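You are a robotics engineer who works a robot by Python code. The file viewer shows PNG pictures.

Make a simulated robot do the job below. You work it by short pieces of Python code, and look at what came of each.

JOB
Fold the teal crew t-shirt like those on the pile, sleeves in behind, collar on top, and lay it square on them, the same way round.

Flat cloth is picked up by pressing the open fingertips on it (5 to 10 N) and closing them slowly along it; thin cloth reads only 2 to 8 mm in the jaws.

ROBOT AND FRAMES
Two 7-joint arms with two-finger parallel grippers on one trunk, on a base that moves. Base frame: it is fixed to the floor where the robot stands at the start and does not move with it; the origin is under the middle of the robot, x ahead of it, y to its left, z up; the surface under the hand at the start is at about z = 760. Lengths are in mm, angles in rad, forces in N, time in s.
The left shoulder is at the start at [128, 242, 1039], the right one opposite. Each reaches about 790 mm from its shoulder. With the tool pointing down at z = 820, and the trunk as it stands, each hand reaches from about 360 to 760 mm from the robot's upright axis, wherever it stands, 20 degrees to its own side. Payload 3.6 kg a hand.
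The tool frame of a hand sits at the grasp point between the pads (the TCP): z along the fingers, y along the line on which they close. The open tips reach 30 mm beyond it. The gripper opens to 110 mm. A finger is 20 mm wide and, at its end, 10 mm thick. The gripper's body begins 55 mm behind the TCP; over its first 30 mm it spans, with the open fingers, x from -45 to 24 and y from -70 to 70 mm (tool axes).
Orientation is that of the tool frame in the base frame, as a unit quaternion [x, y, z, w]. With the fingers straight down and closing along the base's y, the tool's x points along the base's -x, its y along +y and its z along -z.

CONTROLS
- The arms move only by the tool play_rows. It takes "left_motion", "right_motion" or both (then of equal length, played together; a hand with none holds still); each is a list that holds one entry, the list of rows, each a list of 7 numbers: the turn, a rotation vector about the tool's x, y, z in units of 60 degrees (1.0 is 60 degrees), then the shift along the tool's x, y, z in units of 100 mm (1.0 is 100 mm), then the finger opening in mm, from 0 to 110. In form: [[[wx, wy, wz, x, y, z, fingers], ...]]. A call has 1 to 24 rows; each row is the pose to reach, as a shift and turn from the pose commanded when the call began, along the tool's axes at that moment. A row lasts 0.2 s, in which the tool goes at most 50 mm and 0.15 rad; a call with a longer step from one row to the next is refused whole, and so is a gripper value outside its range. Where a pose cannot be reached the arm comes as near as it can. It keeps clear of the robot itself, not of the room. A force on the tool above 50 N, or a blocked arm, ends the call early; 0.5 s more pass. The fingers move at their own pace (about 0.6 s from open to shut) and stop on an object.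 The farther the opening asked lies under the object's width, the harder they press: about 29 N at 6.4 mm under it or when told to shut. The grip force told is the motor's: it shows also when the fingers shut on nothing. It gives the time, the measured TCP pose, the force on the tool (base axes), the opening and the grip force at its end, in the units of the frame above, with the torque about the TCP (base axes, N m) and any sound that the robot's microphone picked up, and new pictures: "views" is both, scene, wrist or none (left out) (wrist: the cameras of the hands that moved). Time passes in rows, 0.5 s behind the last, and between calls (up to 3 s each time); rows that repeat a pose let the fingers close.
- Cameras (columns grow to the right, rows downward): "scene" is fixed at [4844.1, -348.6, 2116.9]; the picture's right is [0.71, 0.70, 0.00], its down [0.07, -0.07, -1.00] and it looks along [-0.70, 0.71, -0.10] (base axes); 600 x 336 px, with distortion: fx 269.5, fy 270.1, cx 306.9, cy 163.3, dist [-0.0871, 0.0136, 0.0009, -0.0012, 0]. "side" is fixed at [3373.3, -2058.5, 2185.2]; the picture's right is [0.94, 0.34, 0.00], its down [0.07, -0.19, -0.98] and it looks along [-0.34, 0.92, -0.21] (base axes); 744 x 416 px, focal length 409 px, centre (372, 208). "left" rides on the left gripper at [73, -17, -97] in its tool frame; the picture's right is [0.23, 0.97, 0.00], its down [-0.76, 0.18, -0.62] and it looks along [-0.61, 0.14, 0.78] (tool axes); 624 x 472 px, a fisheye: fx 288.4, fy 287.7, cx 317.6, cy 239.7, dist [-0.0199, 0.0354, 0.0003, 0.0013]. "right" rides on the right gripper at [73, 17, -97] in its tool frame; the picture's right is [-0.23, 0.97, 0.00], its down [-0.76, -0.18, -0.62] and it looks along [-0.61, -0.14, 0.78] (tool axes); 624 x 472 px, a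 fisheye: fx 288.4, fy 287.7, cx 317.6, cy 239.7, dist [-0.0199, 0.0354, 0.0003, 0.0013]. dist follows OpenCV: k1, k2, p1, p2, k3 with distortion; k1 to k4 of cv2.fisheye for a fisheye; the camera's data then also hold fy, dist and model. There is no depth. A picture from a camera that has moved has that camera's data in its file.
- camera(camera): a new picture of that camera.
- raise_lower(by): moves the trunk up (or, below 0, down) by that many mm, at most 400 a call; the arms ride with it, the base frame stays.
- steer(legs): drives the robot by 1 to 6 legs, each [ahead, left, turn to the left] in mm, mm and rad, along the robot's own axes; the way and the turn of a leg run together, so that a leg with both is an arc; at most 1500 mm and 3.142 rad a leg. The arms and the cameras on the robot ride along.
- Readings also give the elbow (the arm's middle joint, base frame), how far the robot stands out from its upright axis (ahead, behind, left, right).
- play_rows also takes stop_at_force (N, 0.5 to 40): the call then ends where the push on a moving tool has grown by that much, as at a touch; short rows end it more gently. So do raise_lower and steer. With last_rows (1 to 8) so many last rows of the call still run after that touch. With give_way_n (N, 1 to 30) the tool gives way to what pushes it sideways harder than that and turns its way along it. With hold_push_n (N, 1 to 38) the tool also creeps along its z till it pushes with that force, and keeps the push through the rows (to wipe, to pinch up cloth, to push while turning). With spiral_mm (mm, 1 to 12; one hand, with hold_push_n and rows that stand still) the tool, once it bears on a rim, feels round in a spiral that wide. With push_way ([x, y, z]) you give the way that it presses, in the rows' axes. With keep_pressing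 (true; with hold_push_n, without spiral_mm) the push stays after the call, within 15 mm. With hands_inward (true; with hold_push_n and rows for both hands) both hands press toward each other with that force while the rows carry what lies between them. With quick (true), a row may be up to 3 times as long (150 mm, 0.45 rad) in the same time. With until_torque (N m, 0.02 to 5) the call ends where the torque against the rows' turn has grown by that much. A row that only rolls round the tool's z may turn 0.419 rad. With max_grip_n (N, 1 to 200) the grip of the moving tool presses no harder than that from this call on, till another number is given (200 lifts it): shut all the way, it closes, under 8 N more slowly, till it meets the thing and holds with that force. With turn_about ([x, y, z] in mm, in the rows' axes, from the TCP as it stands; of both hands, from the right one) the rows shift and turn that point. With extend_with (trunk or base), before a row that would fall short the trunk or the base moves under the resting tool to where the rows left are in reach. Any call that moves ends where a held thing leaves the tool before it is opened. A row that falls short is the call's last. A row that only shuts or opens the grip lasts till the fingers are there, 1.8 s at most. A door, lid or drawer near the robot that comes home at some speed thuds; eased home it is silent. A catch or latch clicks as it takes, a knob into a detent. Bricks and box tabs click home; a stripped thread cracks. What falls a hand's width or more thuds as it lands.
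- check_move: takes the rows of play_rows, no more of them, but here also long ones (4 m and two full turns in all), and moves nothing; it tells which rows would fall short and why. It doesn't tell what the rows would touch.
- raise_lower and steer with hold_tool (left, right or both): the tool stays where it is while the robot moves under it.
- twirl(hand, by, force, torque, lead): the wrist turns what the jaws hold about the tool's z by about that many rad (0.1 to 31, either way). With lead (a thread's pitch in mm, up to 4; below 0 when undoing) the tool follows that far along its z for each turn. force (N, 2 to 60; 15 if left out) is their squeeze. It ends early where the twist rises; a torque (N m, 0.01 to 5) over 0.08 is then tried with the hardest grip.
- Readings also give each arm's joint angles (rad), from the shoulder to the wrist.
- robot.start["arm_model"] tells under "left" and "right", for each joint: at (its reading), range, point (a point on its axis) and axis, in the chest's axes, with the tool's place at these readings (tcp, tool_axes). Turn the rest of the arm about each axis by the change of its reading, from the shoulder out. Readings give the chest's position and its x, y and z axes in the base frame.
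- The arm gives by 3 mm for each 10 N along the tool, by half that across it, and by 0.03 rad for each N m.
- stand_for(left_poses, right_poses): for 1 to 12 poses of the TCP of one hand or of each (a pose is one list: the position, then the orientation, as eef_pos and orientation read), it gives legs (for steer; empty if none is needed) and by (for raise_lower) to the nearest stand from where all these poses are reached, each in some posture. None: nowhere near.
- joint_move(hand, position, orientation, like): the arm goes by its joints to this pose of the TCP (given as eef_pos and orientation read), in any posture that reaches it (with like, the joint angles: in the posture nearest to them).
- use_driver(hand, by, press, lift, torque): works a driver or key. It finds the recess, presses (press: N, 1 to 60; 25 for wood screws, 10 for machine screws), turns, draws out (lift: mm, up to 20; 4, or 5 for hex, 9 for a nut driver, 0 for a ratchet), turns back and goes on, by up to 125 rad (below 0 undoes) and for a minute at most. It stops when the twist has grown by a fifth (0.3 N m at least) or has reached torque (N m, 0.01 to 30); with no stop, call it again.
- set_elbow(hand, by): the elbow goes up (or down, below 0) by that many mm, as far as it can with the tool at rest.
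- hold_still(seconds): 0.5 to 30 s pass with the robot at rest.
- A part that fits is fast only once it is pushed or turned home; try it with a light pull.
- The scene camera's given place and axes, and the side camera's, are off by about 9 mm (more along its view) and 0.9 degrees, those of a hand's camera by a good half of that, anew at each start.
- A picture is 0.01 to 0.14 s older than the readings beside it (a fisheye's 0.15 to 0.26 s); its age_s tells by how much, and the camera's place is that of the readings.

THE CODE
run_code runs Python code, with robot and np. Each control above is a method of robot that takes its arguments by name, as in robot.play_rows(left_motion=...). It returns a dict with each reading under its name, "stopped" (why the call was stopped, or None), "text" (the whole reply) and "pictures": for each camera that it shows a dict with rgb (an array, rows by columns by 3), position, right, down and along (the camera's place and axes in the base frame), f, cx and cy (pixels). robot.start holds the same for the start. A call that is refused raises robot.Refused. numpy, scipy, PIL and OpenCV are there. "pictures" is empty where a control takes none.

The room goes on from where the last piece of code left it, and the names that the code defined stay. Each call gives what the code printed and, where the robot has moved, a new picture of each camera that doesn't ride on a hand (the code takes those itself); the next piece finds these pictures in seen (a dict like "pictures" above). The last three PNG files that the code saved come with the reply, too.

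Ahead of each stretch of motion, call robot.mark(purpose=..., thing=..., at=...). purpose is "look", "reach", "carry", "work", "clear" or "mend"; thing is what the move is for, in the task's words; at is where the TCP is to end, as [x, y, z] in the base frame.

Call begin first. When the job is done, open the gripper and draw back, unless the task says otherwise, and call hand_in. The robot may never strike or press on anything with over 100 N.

Request:
begin()

```text
The code runs in /workdir/runs/start0.
time_s: 0.0
left_eef_pos: [392.2, 122.3, 1037.7]
left_orientation: [0.004, 1.0, -0.001, 0.001]
left_contact_force: [0.0, 0.0, 0.0]
left_moment: [0.0, 0.0, 0.0]
left_opening: 110.1
left_grip_force: 0.0
left_joint angles: [2.578, 0.642, -1.658, 2.117, 2.838, -1.915, 2.059]
left_elbow: [333.9, 405.0, 1208.8]
right_eef_pos: [383.0, -150.5, 1021.3]
right_orientation: [-0.004, 1.0, -0.002, -0.002]
right_contact_force: [0.0, 0.0, 0.0]
right_moment: [0.0, 0.0, 0.0]
right_opening: 110.1
right_grip_force: 0.0
right_joint angles: [2.346, 0.744, -1.431, 2.213, -1.745, 2.126, -2.346]
right_elbow: [348.2, -432.1, 1156.1]
trunk travel left (down, up): [-158.0, 605.0]
robot x, y, heading: [3.2, 1.5, 0.001]
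stands out: [450.0, 280.0, 470.0, 500.0]
chest position: [109.2, 0.0, 1045.0]
chest axes: [[0.9532, 0.0, -0.3024], [0.0, 1.0, 0.0], [0.3024, 0.0, 0.9532]]
at 0 s; pictures: scene, side
```

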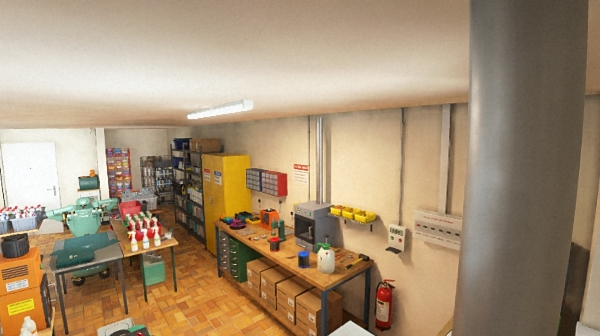

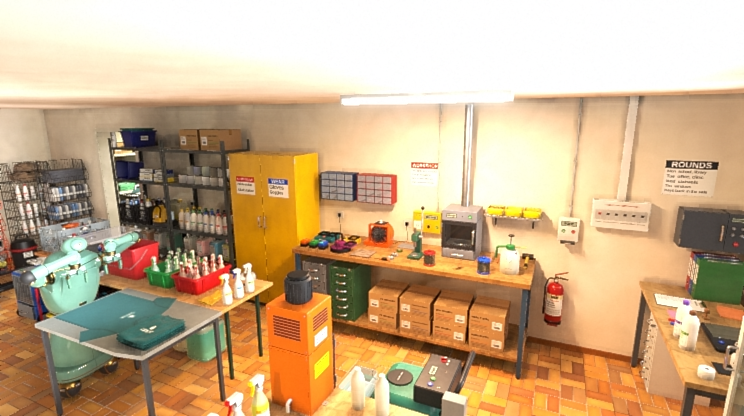

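```python
from PIL import Image
import cv2
print(robot.start.keys())
P={}
for c in ['scene','side','left','right']:
    r=robot.camera(camera=c)
    p=r['pictures'][c]; P[c]=p
    print(c,{k:(v if k!='rgb' else v.shape) for k,v in p.items()})
Image.fromarray(P['left']['rgb']).resize((1248,944),Image.LANCZOS).save('l.png')
Image.fromarray(P['right']['rgb']).resize((1248,944),Image.LANCZOS).save('r.png')
Image.fromarray(P['side']['rgb'][220:400,10:260]).resize((1500,1080),Image.BICUBIC).save('s.png')
print(robot.start['arm_model'])
```

```text
dict_keys(['stopped', 'text', 'time_s', 'left_eef_pos', 'left_orientation', 'left_contact_force', 'left_moment', 'left_opening', 'left_grip_force', 'left_joint angles', 'left_elbow', 'right_eef_pos', 'right_orientation', 'right_contact_force', 'right_moment', 'right_opening', 'right_grip_force', 'right_joint angles', 'right_elbow', 'trunk travel left (down, up)', 'robot x, y, heading', 'stands out', 'chest position', 'chest axes', 'pictures', 'arm_model'])
scene {'position': array([4844.1, -348.6, 2116.9]), 'right': array([0.7136, 0.7006, 0.    ]), 'down': array([ 0.0689, -0.0701, -0.9952]), 'along': array([-0.6972,  0.7101, -0.0983]), 'f': 269.5, 'cx': 306.9, 'cy': 163.3, 'fy': 270.1, 'dist': array([-0.0871,  0.0136,  0.0009, -0.0012,  0.    ]), 'model': 'radial', 'age_s': 0.093, 'rgb': (336, 600, 3)}
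side {'position': array([ 3373.3, -2058.5,  2185.2]), 'right': array([0.9388, 0.3444, 0.    ]), 'down': array([ 0.0712, -0.1942, -0.9784]), 'along': array([-0.3369,  0.9185, -0.2069]), 'f': 409.4, 'cx': 372.0, 'cy': 208.0, 'age_s': 0.075, 'rgb': (416, 744, 3)}
left {'position': array([ 318.7,  105.7, 1135.5]), 'right': array([-0.2182,  0.9759, -0.0016]), 'down': array([0.7625, 0.1714, 0.6238]), 'along': array([ 0.609 ,  0.1349, -0.7816]), 'f': 288.4, 'cx': 317.6, 'cy': 239.7, 'fy': 287.7, 'dist': array([-0.0199,  0.0354,  0.0003,  0.0013]), 'model': 'fisheye', 'age_s': 0.232, 'rgb': (472, 624, 3)}
right {'position': array([ 310.7, -134. , 1118.2]), 'right': array([ 0.219 ,  0.9757, -0.0037]), 'down': array([ 0.7655, -0.1696,  0.6207]), 'along': array([ 0.6051, -0.1387, -0.784 ]), 'f': 288.4, 'cx': 317.6, 'cy': 239.7, 'fy': 287.7, 'dist': array([-0.0199,  0.0354,  0.0003,  0.0013]), 'model': 'fisheye', 'age_s': 0.25, 'rgb': (472, 624, 3)}
{'left': {'at': [2.57733, 0.6428, -1.65754, 2.11743, 2.83703, -1.91463, 2.05931], 'range': [[-1.15192, 2.96706], [-0.40143, 2.56563], [-2.56563, 2.56563], [0.03491, 2.51327], [-2.86234, 2.86234], [-2.86234, 2.86234], [-3.00197, 3.00197]], 'point': [[19.3, 173.7, 0.1], [19.3, 241.7, 0.1], [59.3, 297.8, 63.4], [164.1, 405.5, 224.6], [191.1, 316.9, 252.1], [213.2, 122.4, 259.9], [230.0, 122.4, 207.5]], 'axis': [[0.0, -1.0, 0.0], [-0.8453, 0.0, 0.5343], [-0.4277, -0.5995, -0.6766], [0.8144, 0.0694, -0.5762], [-0.1129, 0.9928, -0.04], [-0.877, 0.4139, 0.2441], [-0.3047, 0.0012, 0.9524]], 'slides': [False, False, False, False, False, False, False], 'tcp': [271.1, 122.2, 78.9], 'tool_axes': [[-0.9524, 0.0091, -0.3047], [0.009, 1.0, 0.0017], [0.3047, -0.0012, -0.9524]]}, 'right': {'at': [2.34625, 0.74351, -1.43134, 2.21343, -1.74498, 2.12633, -2.3466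], 'range': [[-1.15192, 2.96706], [-0.40143, 2.56563], [-2.56563, 2.56563], [0.03491, 2.51327], [-2.86234, 2.86234], [-2.86234, 2.86234], [-3.00197, 3.00197]], 'point': [[19.3, -173.7, 0.1], [19.3, -241.7, 0.1], [68.4, -305.1, 48.4], [194.3, -431.6, 177.6], [212.3, -343.5, 213.0], [210.4, -149.8, 241.7], [226.9, -150.0, 189.2]], 'axis': [[0.0, -1.0, 0.0], [0.7005, 0.0, -0.7137], [0.5253, -0.6769, 0.5156], [-0.7608, -0.1023, 0.6408], [-0.0098, 0.9892, 0.1463], [-0.4442, 0.5997, -0.6657], [0.2998, -0.0028, -0.954]], 'slides': [False, False, False, False, False, False, False], 'tcp': [267.3, -150.3, 60.4], 'tool_axes': [[-0.954, -0.0085, -0.2998], [-0.0073, 1.0, -0.0052], [0.2998, -0.0028, -0.954]]}}
at 0 s; pictures: l.png, r.png, s.png
```

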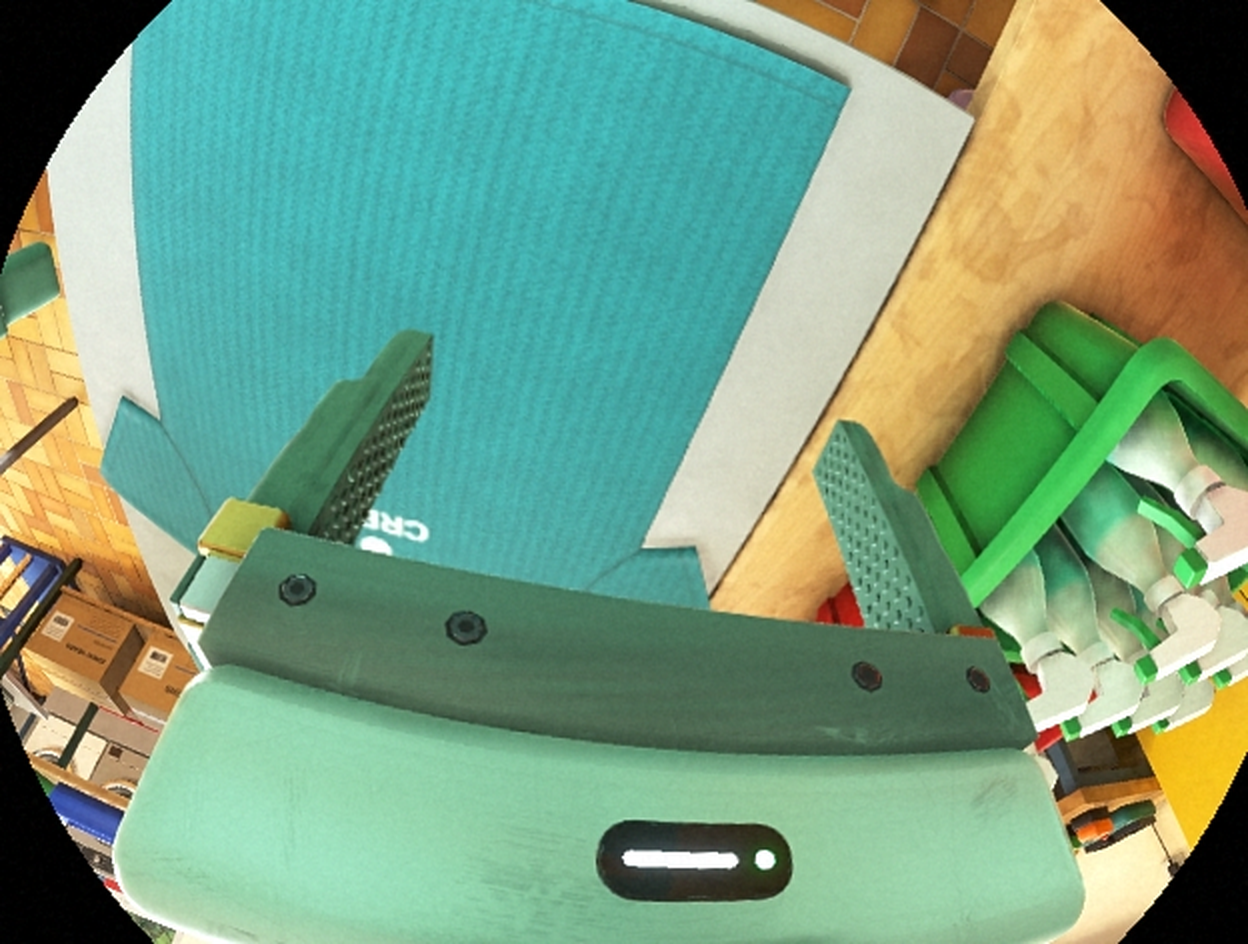

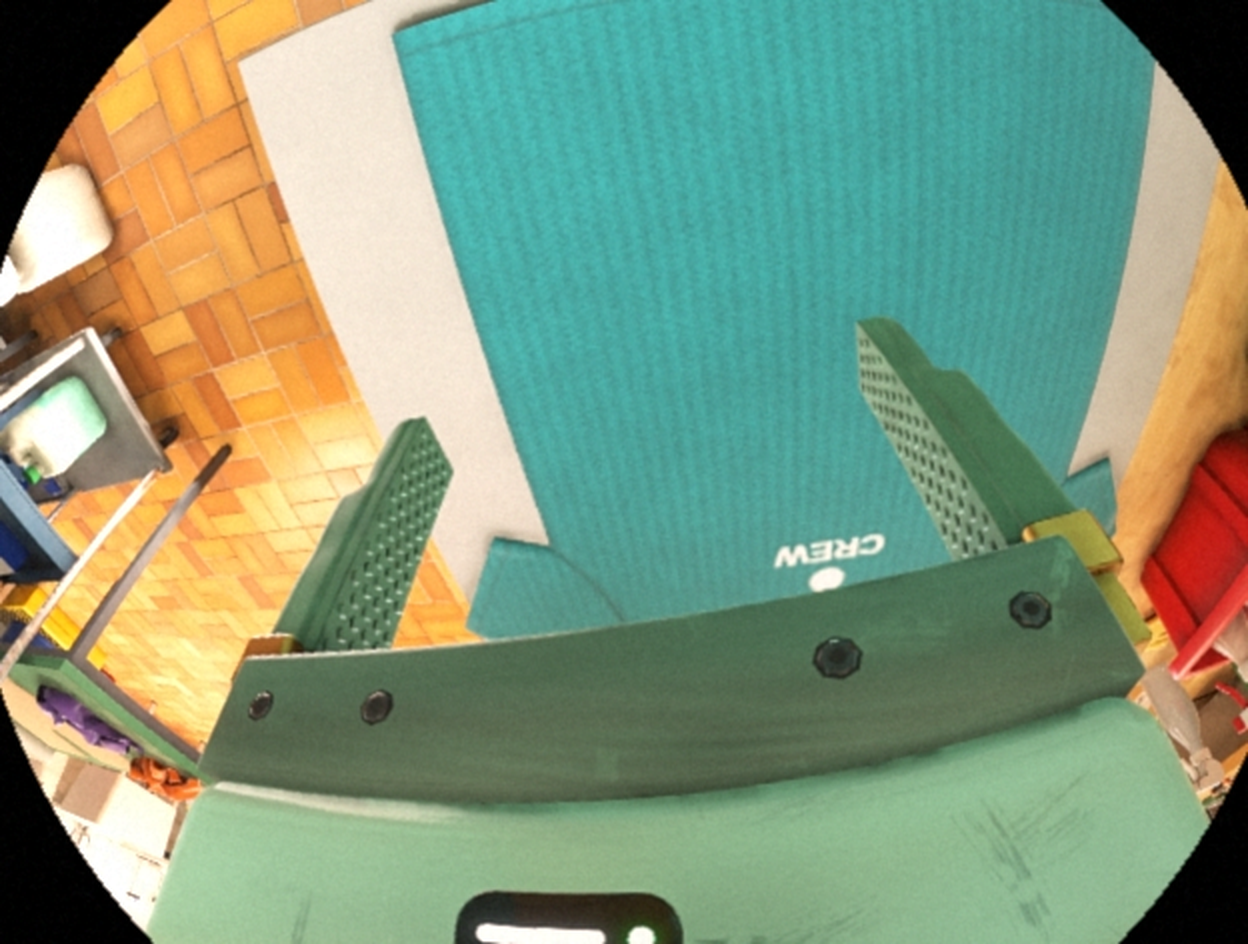

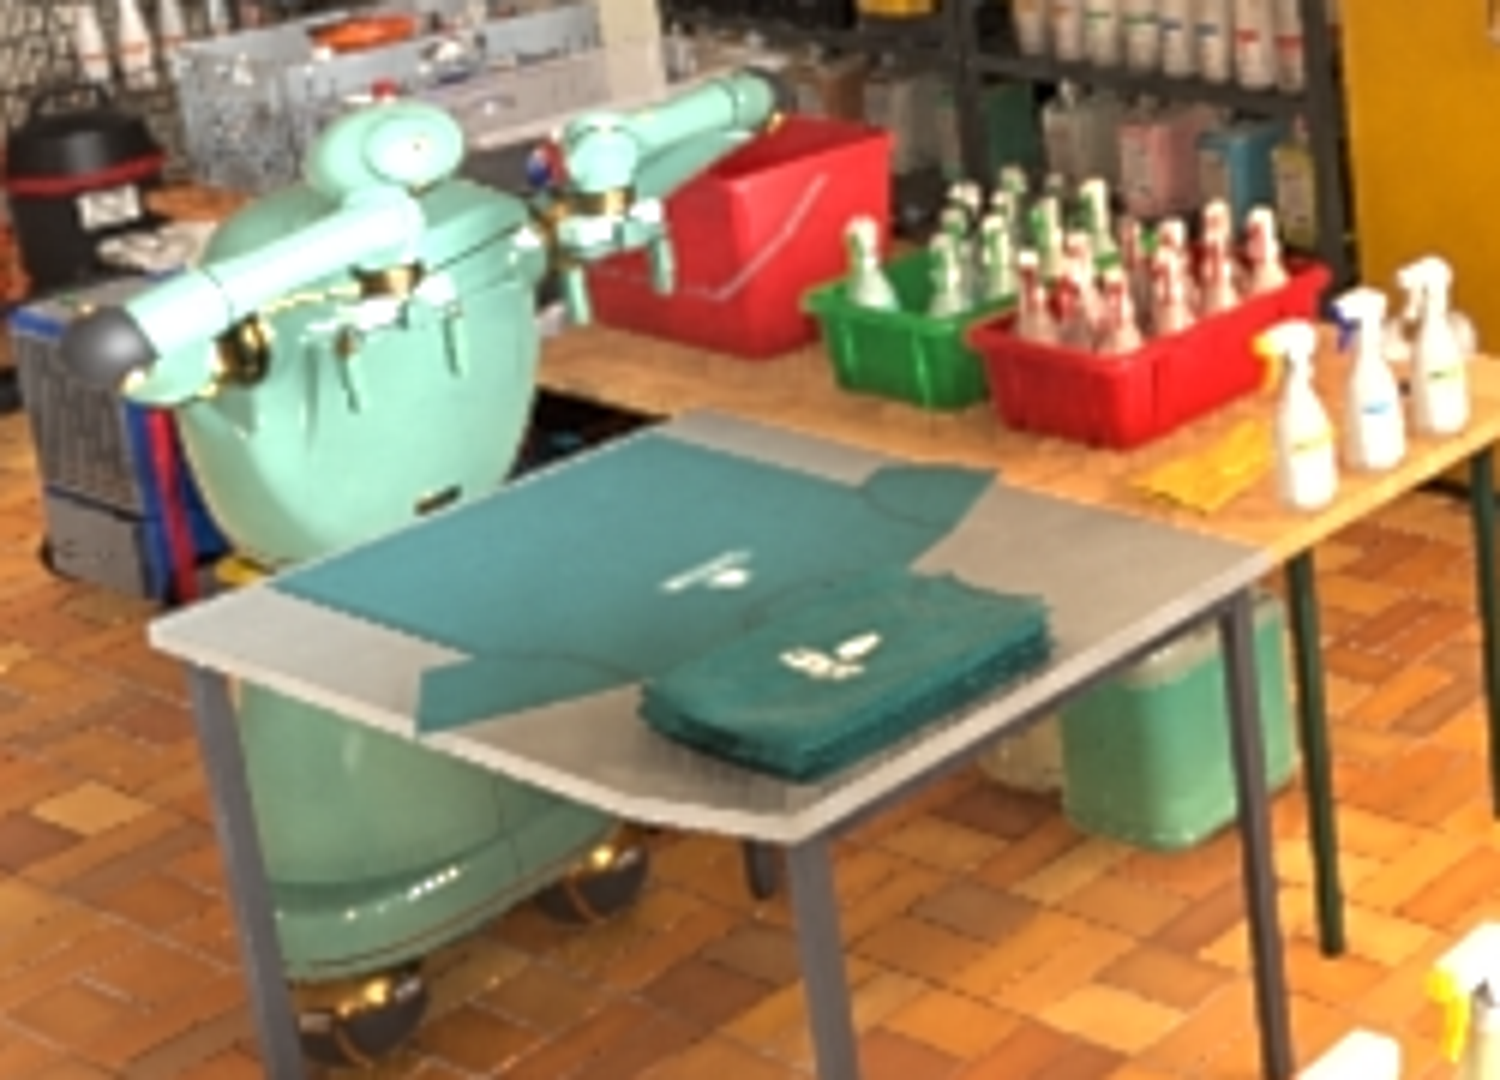

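```python
def proj(p,X):
    X=np.asarray(X,float); d=X-p['position']
    x=d@p['right']; y=d@p['down']; z=d@p['along']
    f=p['f']; fy=p.get('fy',f); m=p.get('model')
    if m=='fisheye':
        r=np.hypot(x,y)+1e-9; th=np.arctan2(r,z); k=p['dist']
        td=th*(1+k[0]*th**2+k[1]*th**4+k[2]*th**6+k[3]*th**8)
        return np.stack([p['cx']+f*td*x/r,p['cy']+fy*td*y/r],-1)
    a=x/z;b=y/z
    if m=='radial':
        k1,k2,p1,p2,k3=p['dist']; r2=a*a+b*b; g=1+k1*r2+k2*r2**2+k3*r2**3
        a,b=a*g+2*p1*a*b+p2*(r2+2*a*a), b*g+p1*(r2+2*b*b)+2*p2*a*b
    return np.stack([p['cx']+f*a,p['cy']+fy*b],-1)
def ray(p,u,v):
    f=p['f']; fy=p.get('fy',f); m=p.get('model')
    a=(u-p['cx'])/f; b=(v-p['cy'])/fy
    if m=='fisheye':
        td=np.hypot(a,b); th=td; k=p['dist']
        for _ in range(30):
            th=th-(th*(1+k[0]*th**2+k[1]*th**4+k[2]*th**6+k[3]*th**8)-td)/(1+3*k[0]*th**2+5*k[1]*th**4+7*k[2]*th**6+9*k[3]*th**8)
        d=np.array([np.sin(th)*a/td,np.sin(th)*b/td,np.cos(th)])
    elif m=='radial':
        q=cv2.undistortPoints(np.array([[[u,v]]],float),np.array([[f,0,p['cx']],[0,fy,p['cy']],[0,0,1]]),p['dist'])[0,0]
        d=np.array([q[0],q[1],1])
    else: d=np.array([a,b,1])
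    w=d[0]*p['right']+d[1]*p['down']+d[2]*p['along']
    return w/np.linalg.norm(w)
def hit(p,u,v,z=760):
    w=ray(p,u,v); return p['position']+w*(z-p['position'][2])/w[2]
def ortho(p,z=760,xr=(150,1350),yr=(-600,600),s=1.0,grid=100,rgb=None):
    # picture: up=+x, left=+y
    xs=np.arange(xr[1],xr[0],-1/s); ys=np.arange(yr[1],yr[0],-1/s)
    X,Y=np.meshgrid(xs,ys,indexing='ij')
    uv=proj(p,np.stack([X,Y,np.full_like(X,z)],-1)).astype(np.float32)
    im=cv2.remap(np.ascontiguousarray(p['rgb'] if rgb is None else rgb),uv[...,0],uv[...,1],cv2.INTER_CUBIC)
    if grid:
        ov=im.copy()
        for x in range(int(np.ceil(xr[0]/grid))*grid,int(xr[1])+1,grid):
            r=int(round((xr[1]-x)*s)); cv2.line(ov,(0,r),(im.shape[1],r),(255,255,0),1)
        for y in range(int(np.ceil(yr[0]/grid))*grid,int(yr[1])+1,grid):
            c=int(round((yr[1]-y)*s)); cv2.line(ov,(c,0),(c,im.shape[0]),(255,255,0),1)
        im=cv2.addWeighted(im,0.65,ov,0.35,0)
        for x in range(int(np.ceil(xr[0]/grid))*grid,int(xr[1])+1,grid):
            r=int(round((xr[1]-x)*s)); cv2.putText(im,str(x),(2,r-2),0,0.45,(255,0,0),1)
        for y in range(int(np.ceil(yr[0]/grid))*grid,int(yr[1])+1,grid):
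            c=int(round((yr[1]-y)*s)); cv2.putText(im,str(y),(c+2,12),0,0.45,(255,0,0),1)
    return im
def save(im,n): Image.fromarray(im).save(n)
def avg(c,n=8):
    ps=[robot.camera(camera=c)['pictures'][c] for _ in range(n)]
    p=dict(ps[-1]); p['rgb']=np.mean([q['rgb'].astype(float) for q in ps],0).round().astype(np.uint8); return p
S0=avg('side'); C0=avg('scene')
save(ortho(S0,s=0.9),'os.png')
save(ortho(P['left'],s=0.9),'ol.png')
save(ortho(P['right'],s=0.9),'or.png')
```

```text
at 0 s; pictures: os.png, ol.png, or.png
```

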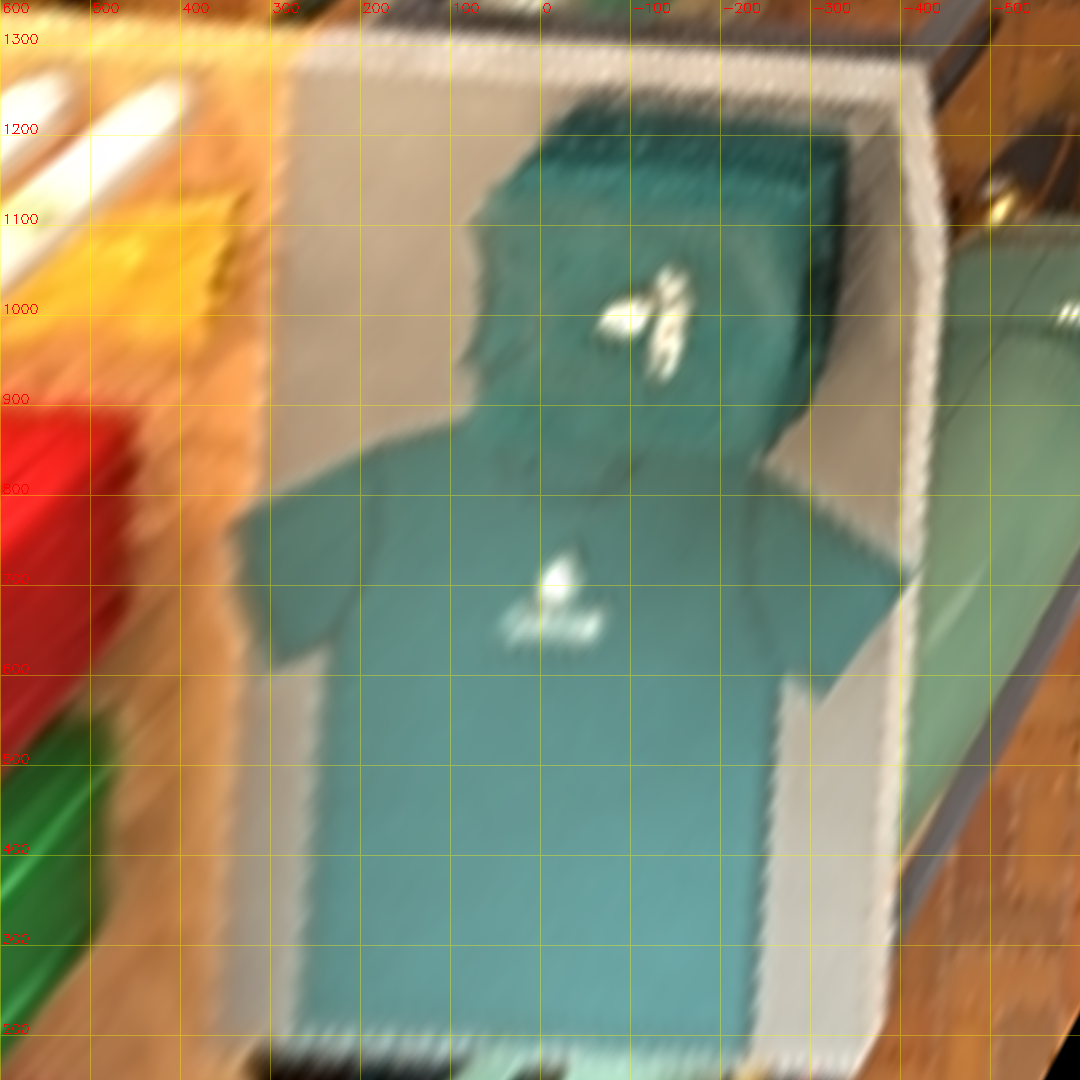

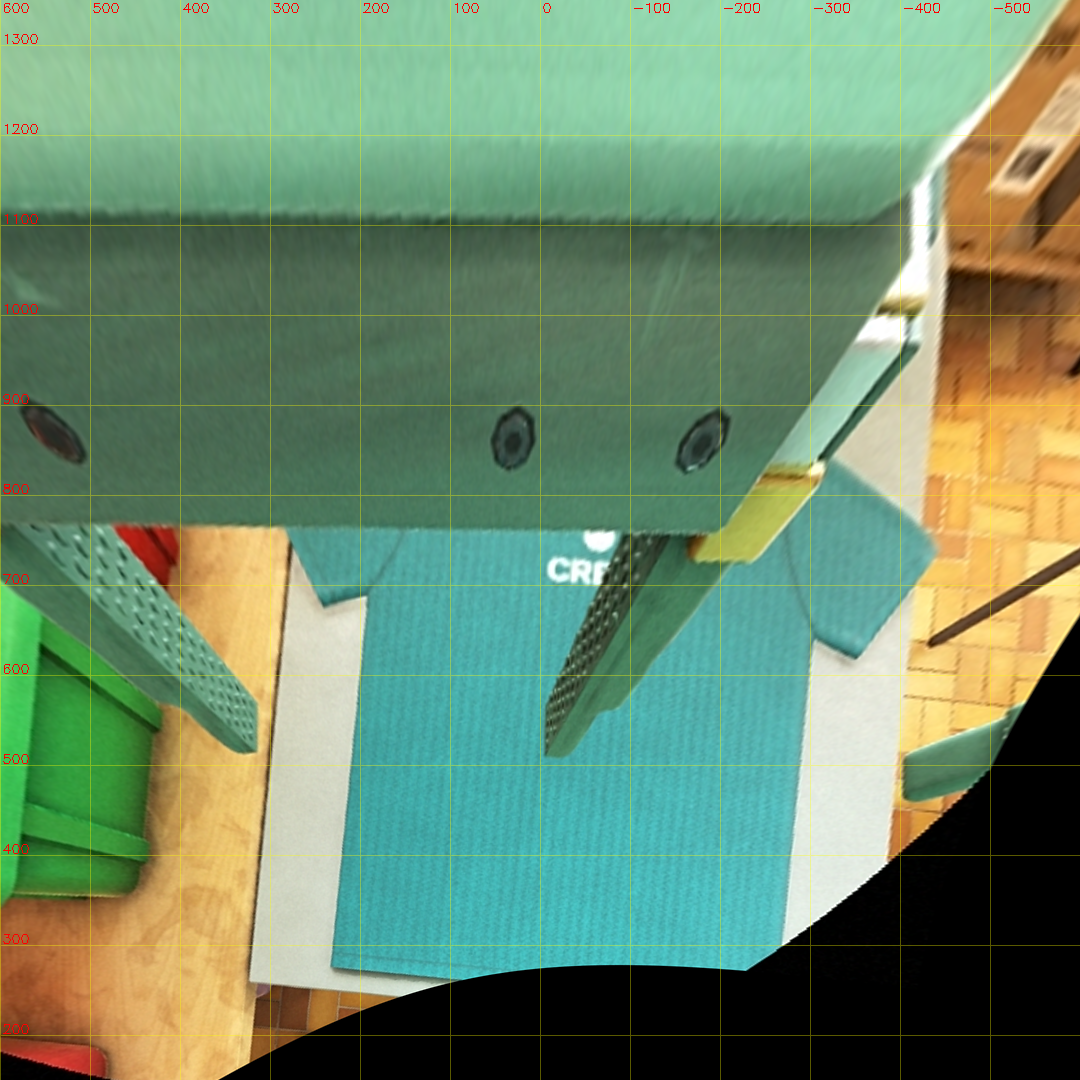

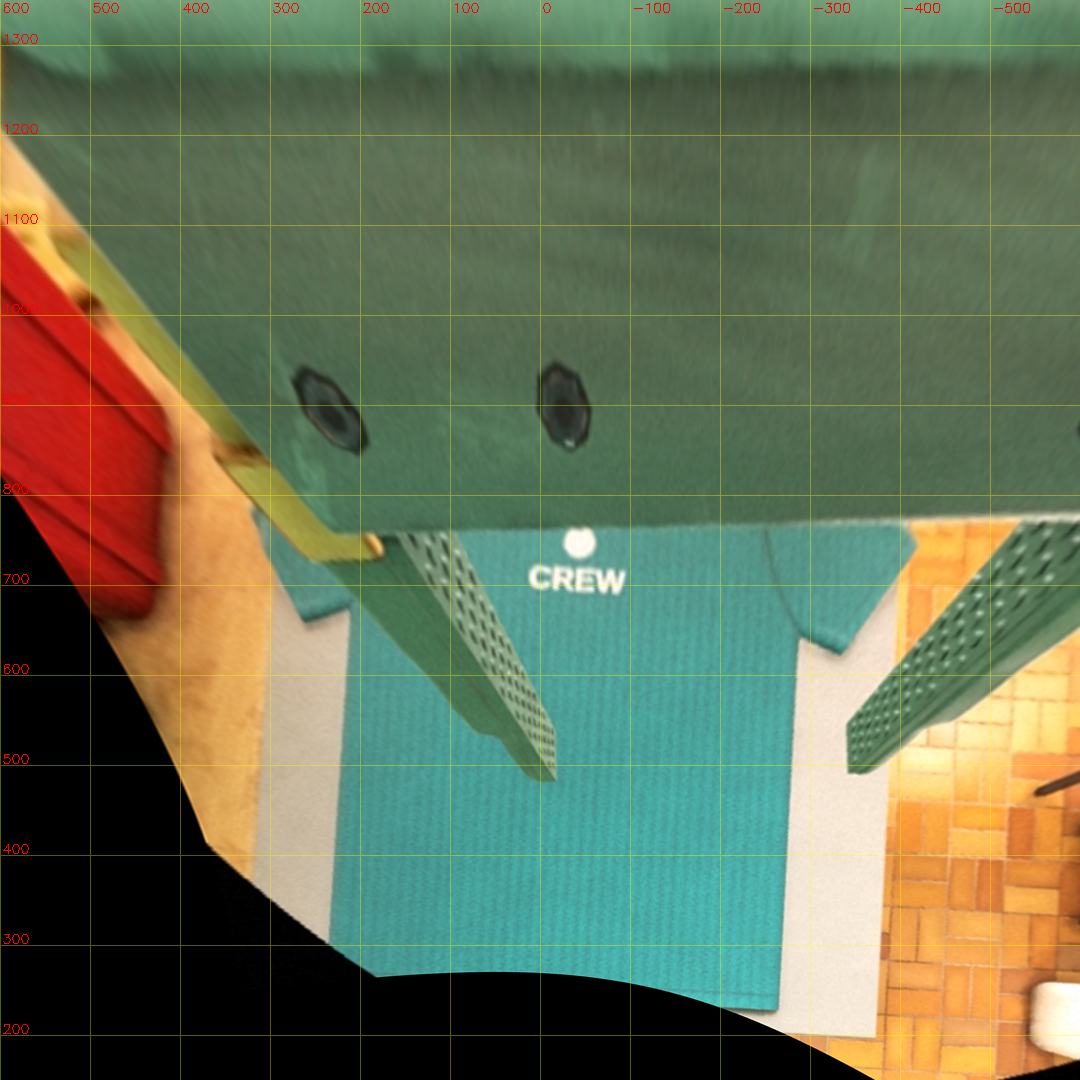

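```python
save(ortho(S0,z=0,xr=(-1200,2400),yr=(-2000,1000),s=0.3,grid=200),'fs.png')
save(ortho(P['right'],z=0,xr=(-1200,2400),yr=(-2500,500),s=0.3,grid=200),'fr.png')
a=np.array(Image.fromarray(C0['rgb'][180:336,0:200]).resize((1200,936),Image.BICUBIC))
save(a,'c.png')
```

```text
at 0 s; pictures: fs.png, fr.png, c.png
```

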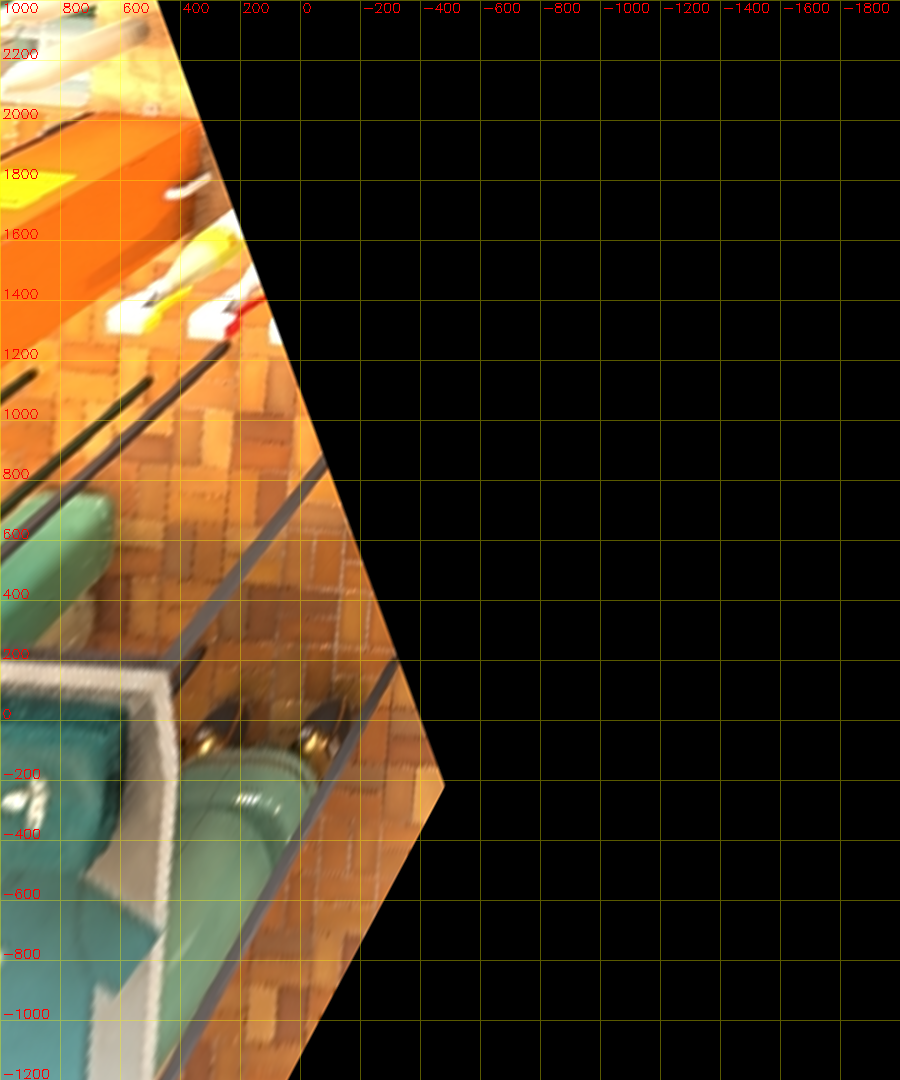

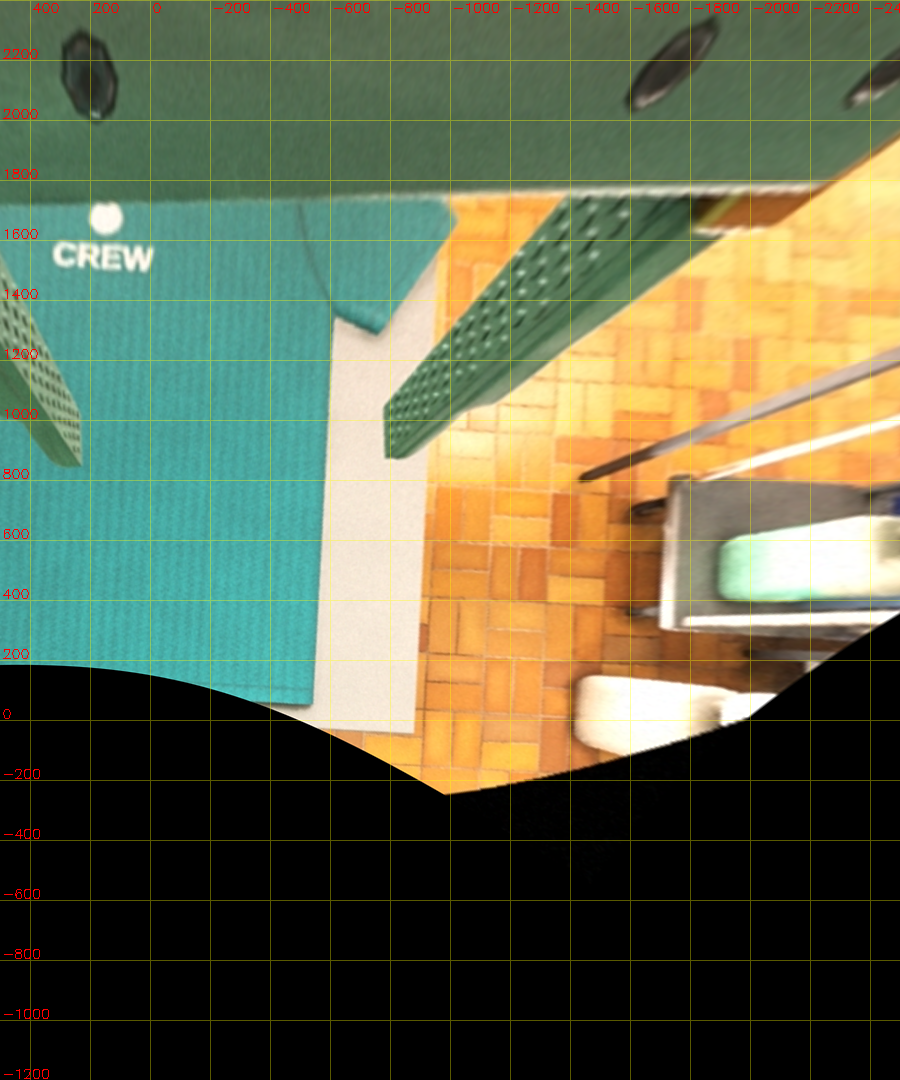

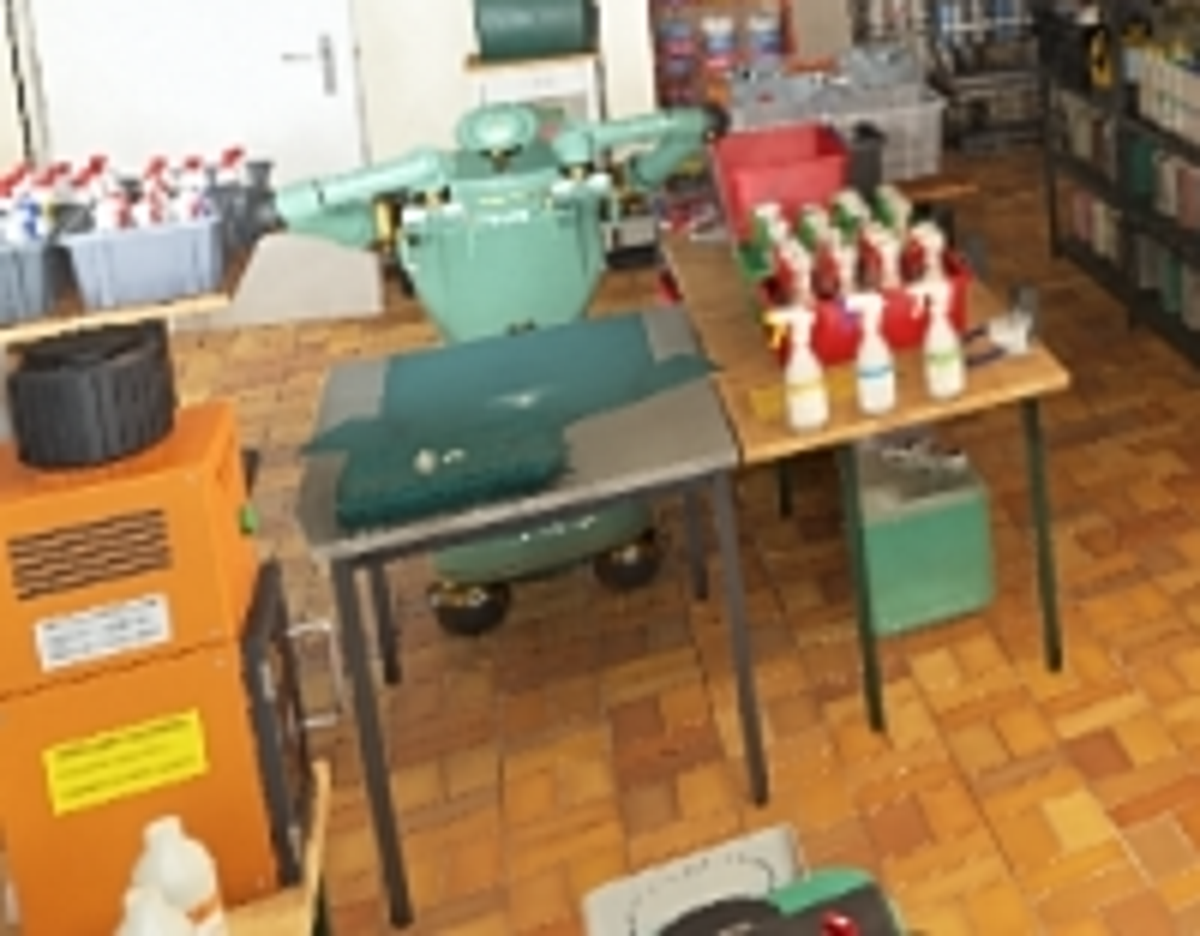

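```python
from scipy.spatial.transform import Rotation as R
def Rdown(yaw=0):  # tool pointing down; yaw 0: closing along y, tool x = -base x
    return R.from_euler('z',yaw,degrees=True)*R.from_quat([0,1,0,0])
for nm,(u,v) in {'cart':(27,318),'cart2':(45,322),'cart3':(18,313)}.items(): print(nm,hit(S0,u,v,0).round())
def pose(p,r): return list(map(float,p))+list(map(float,r.as_quat()))
for x in [300,350,700,750,800,850,900]:
  for yaw in [0,90,-90]:
    try:
        r=robot.stand_for(left_poses=[pose([x,260,790],Rdown(yaw))],right_poses=[pose([x,-260,790],Rdown(-yaw))])
        print(x,yaw,r['text'] if isinstance(r,dict) else r)
    except Exception as e: print(x,yaw,'E',e)
```

```text
cart [-1785.   621.     0.]
cart2 [-1491.   628.     0.]
cart3 [-2022.   666.     0.]
300 0 legs: []
by: 100.0
300 90 legs: []
by: 100.0
300 -90 legs: []
by: 100.0
350 0 legs: []
by: 100.0
350 90 legs: []
by: 100.0
350 -90 legs: []
by: 100.0
700 0 legs: []
by: -100.0
700 90 legs: []
by: -100.0
700 -90 legs: []
by: -100.0
750 0 legs: None
by: None
750 90 legs: None
by: None
750 -90 legs: None
by: None
800 0 legs: None
by: None
800 90 legs: None
by: None
800 -90 legs: None
by: None
850 0 legs: None
by: None
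850 90 legs: None
by: None
850 -90 legs: None
by: None
900 0 legs: None
by: None
900 90 legs: None
by: None
900 -90 legs: None
by: None
at 0 s; pictures: scene, side
```

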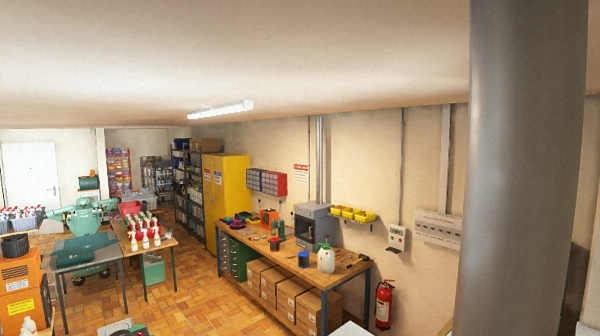

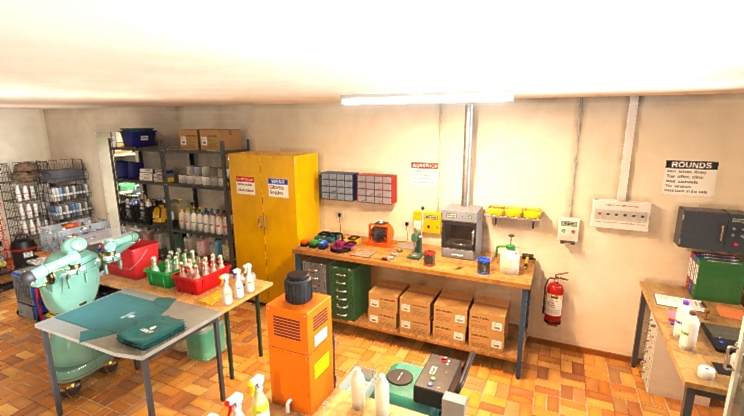

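```python
save(ortho(C0,z=0,xr=(-2000,2400),yr=(-2000,1000),s=0.25,grid=200),'fc.png')
AM=robot.start['arm_model']
def fk(side,q):
    m=AM[side]; Rm=np.eye(3); t=np.zeros(3); pts=[]
    for i in range(7):
        a=np.array(m['axis'][i],float); a/=np.linalg.norm(a); p=np.array(m['point'][i],float)
        pts.append(Rm@p+t)
        Ri=R.from_rotvec(a*(q[i]-m['at'][i])).as_matrix()
        t=Rm@(p-Ri@p)+t; Rm=Rm@Ri
    return Rm@np.array(m['tcp'])+t, Rm@np.array(m['tool_axes']).T, np.array(pts)
st=robot.start
Cc=np.array(st['chest axes']).T; cp=np.array(st['chest position'])
for s in ['left','right']:
    p,Rm,pts=fk(s,st[s+'_joint angles']); print(cp+Cc@p,(Cc@Rm).round(2)); print((pts@Cc.T+cp).round())
# check_move probes
def rel(p0,r0,p,r,g):
    w=(r0.inv()*r).as_rotvec()/np.radians(60); d=r0.inv().apply(np.array(p,float)-p0)/100
    return [float(v) for v in list(w)+list(d)]+[float(g)]
pl=np.array(st['left_eef_pos']); rl=R.from_quat(st['left_orientation'])
pr=np.array(st['right_eef_pos']); rr=R.from_quat(st['right_orientation'])
for yaw in [-90,90]:
  for x in [450,600,700]:
    r=robot.check_move(left_motion=[[rel(pl,rl,[x,300,790],Rdown(yaw),50)]],right_motion=[[rel(pr,rr,[x,-300,790],Rdown(-yaw),50)]])
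    print(yaw,x,r['text'])
```

```text
[ 391.37552489  122.10890876 1038.31031413] [[-1.    0.01  0.  ]
 [ 0.01  1.   -0.  ]
 [-0.   -0.   -1.  ]]
[[ 128.  174. 1039.]
 [ 128.  242. 1039.]
 [ 185.  298. 1088.]
 [ 334.  405. 1210.]
 [ 368.  317. 1228.]
 [ 391.  122. 1228.]
 [ 391.  122. 1173.]]
[ 382.42195067 -150.31762768 1021.83994951] [[-1.   -0.01 -0.  ]
 [-0.01  1.   -0.  ]
 [ 0.   -0.   -1.  ]]
[[ 128. -174. 1039.]
 [ 128. -242. 1039.]
 [ 189. -305. 1070.]
 [ 348. -432. 1155.]
 [ 376. -344. 1184.]
 [ 383. -150. 1212.]
 [ 383. -150. 1157.]]
-90 450 right hand would fall short: row 1 (row 1: joint 7 at its end (1 is at the shoulder); short by 168.0 mm and 0.925 rad; another posture of the arm reaches the last pose; with extend_with the robot looks for a place from which the rows are in reach)
-90 600 right hand would fall short: row 1 (row 1: joint 7 at its end (1 is at the shoulder); short by 232.0 mm and 1.03 rad; another posture of the arm reaches the last pose; with extend_with the robot looks for a place from which the rows are in reach)
-90 700 right hand would fall short: row 1 (row 1: joint 7 at its end (1 is at the shoulder); short by 295.0 mm and 1.1 rad; another posture of the arm reaches the last pose; with extend_with the robot looks for a place from which the rows are in reach)
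90 450 every row is in reach
90 600 every row is in reach
90 700 every row is in reach
at 0 s; pictures: scene, side, fc.png
```

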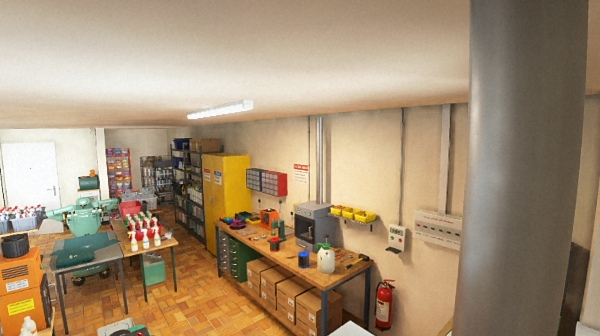

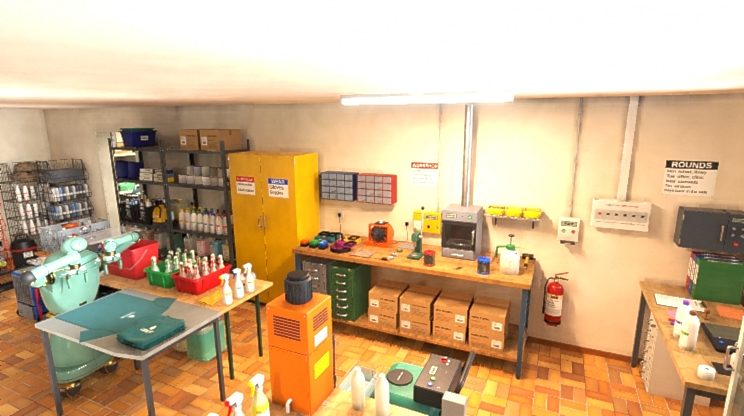

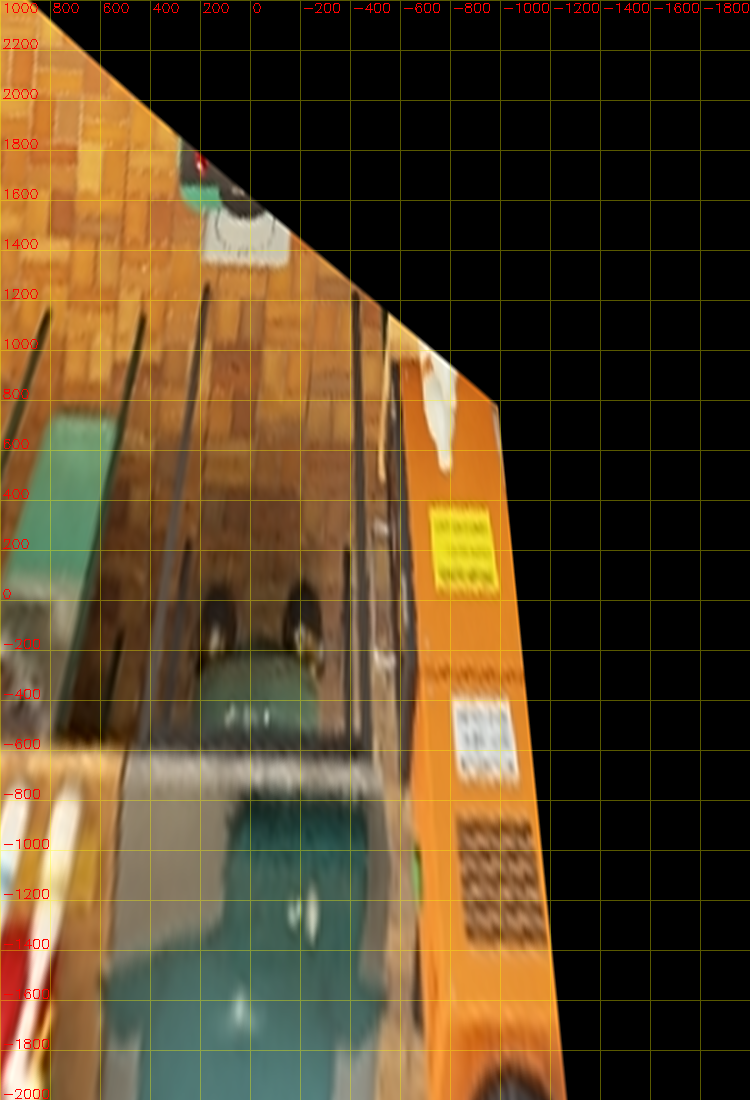

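```python
def chk(L,Rr):
    kw={}
    if L: kw['left_motion']=[[rel(pl,rl,w[:3],Rdown(w[3]),50) for w in L]]
    if Rr: kw['right_motion']=[[rel(pr,rr,w[:3],Rdown(w[3]),50) for w in Rr]]
    try: print(robot.check_move(**kw)['text'])
    except Exception as e: print('E',e)
seq=[(450,860),(450,790),(560,1040),(390,800),(500,900),(660,790),(430,1030),(660,800),(660,900)]
L=[(x,295,z,-90) for x,z in seq]; Rr=[(x,-295,z,-90) for x,z in seq]
chk(L,Rr)
L2=[(450,295,860,-90),(660,295,900,-90),(620,0,900,-179),(620,0,790,-179),(620,0,1160,-179),(592,67,1200,-135),(525,95,1200,-90),(720,95,1200,-90),(420,95,860,-90)]
R2=[(450,-295,860,-90),(660,-295,900,-90),(430,0,900,-179),(430,0,790,-179),(430,0,1160,-179),(458,-67,1200,-135),(525,-95,1200,-90),(720,-95,1200,-90),(420,-95,860,-90)]
chk(L2,R2)
```

```text
every row is in reach
left hand would fall short: row 5, 6, 7, 8, 9 (row 5: the arm would meet the other arm; short by 61.0 mm and 0.0 rad; another posture of the arm reaches the last pose; with extend_with the robot looks for a place from which the rows are in reach)
right hand would fall short: row 8, 9 (row 8: the arm would meet the other arm; short by 163.0 mm and 0.0 rad; another posture of the arm reaches the last pose; with extend_with the robot looks for a place from which the rows are in reach)
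at 0 s; pictures: scene, side
```

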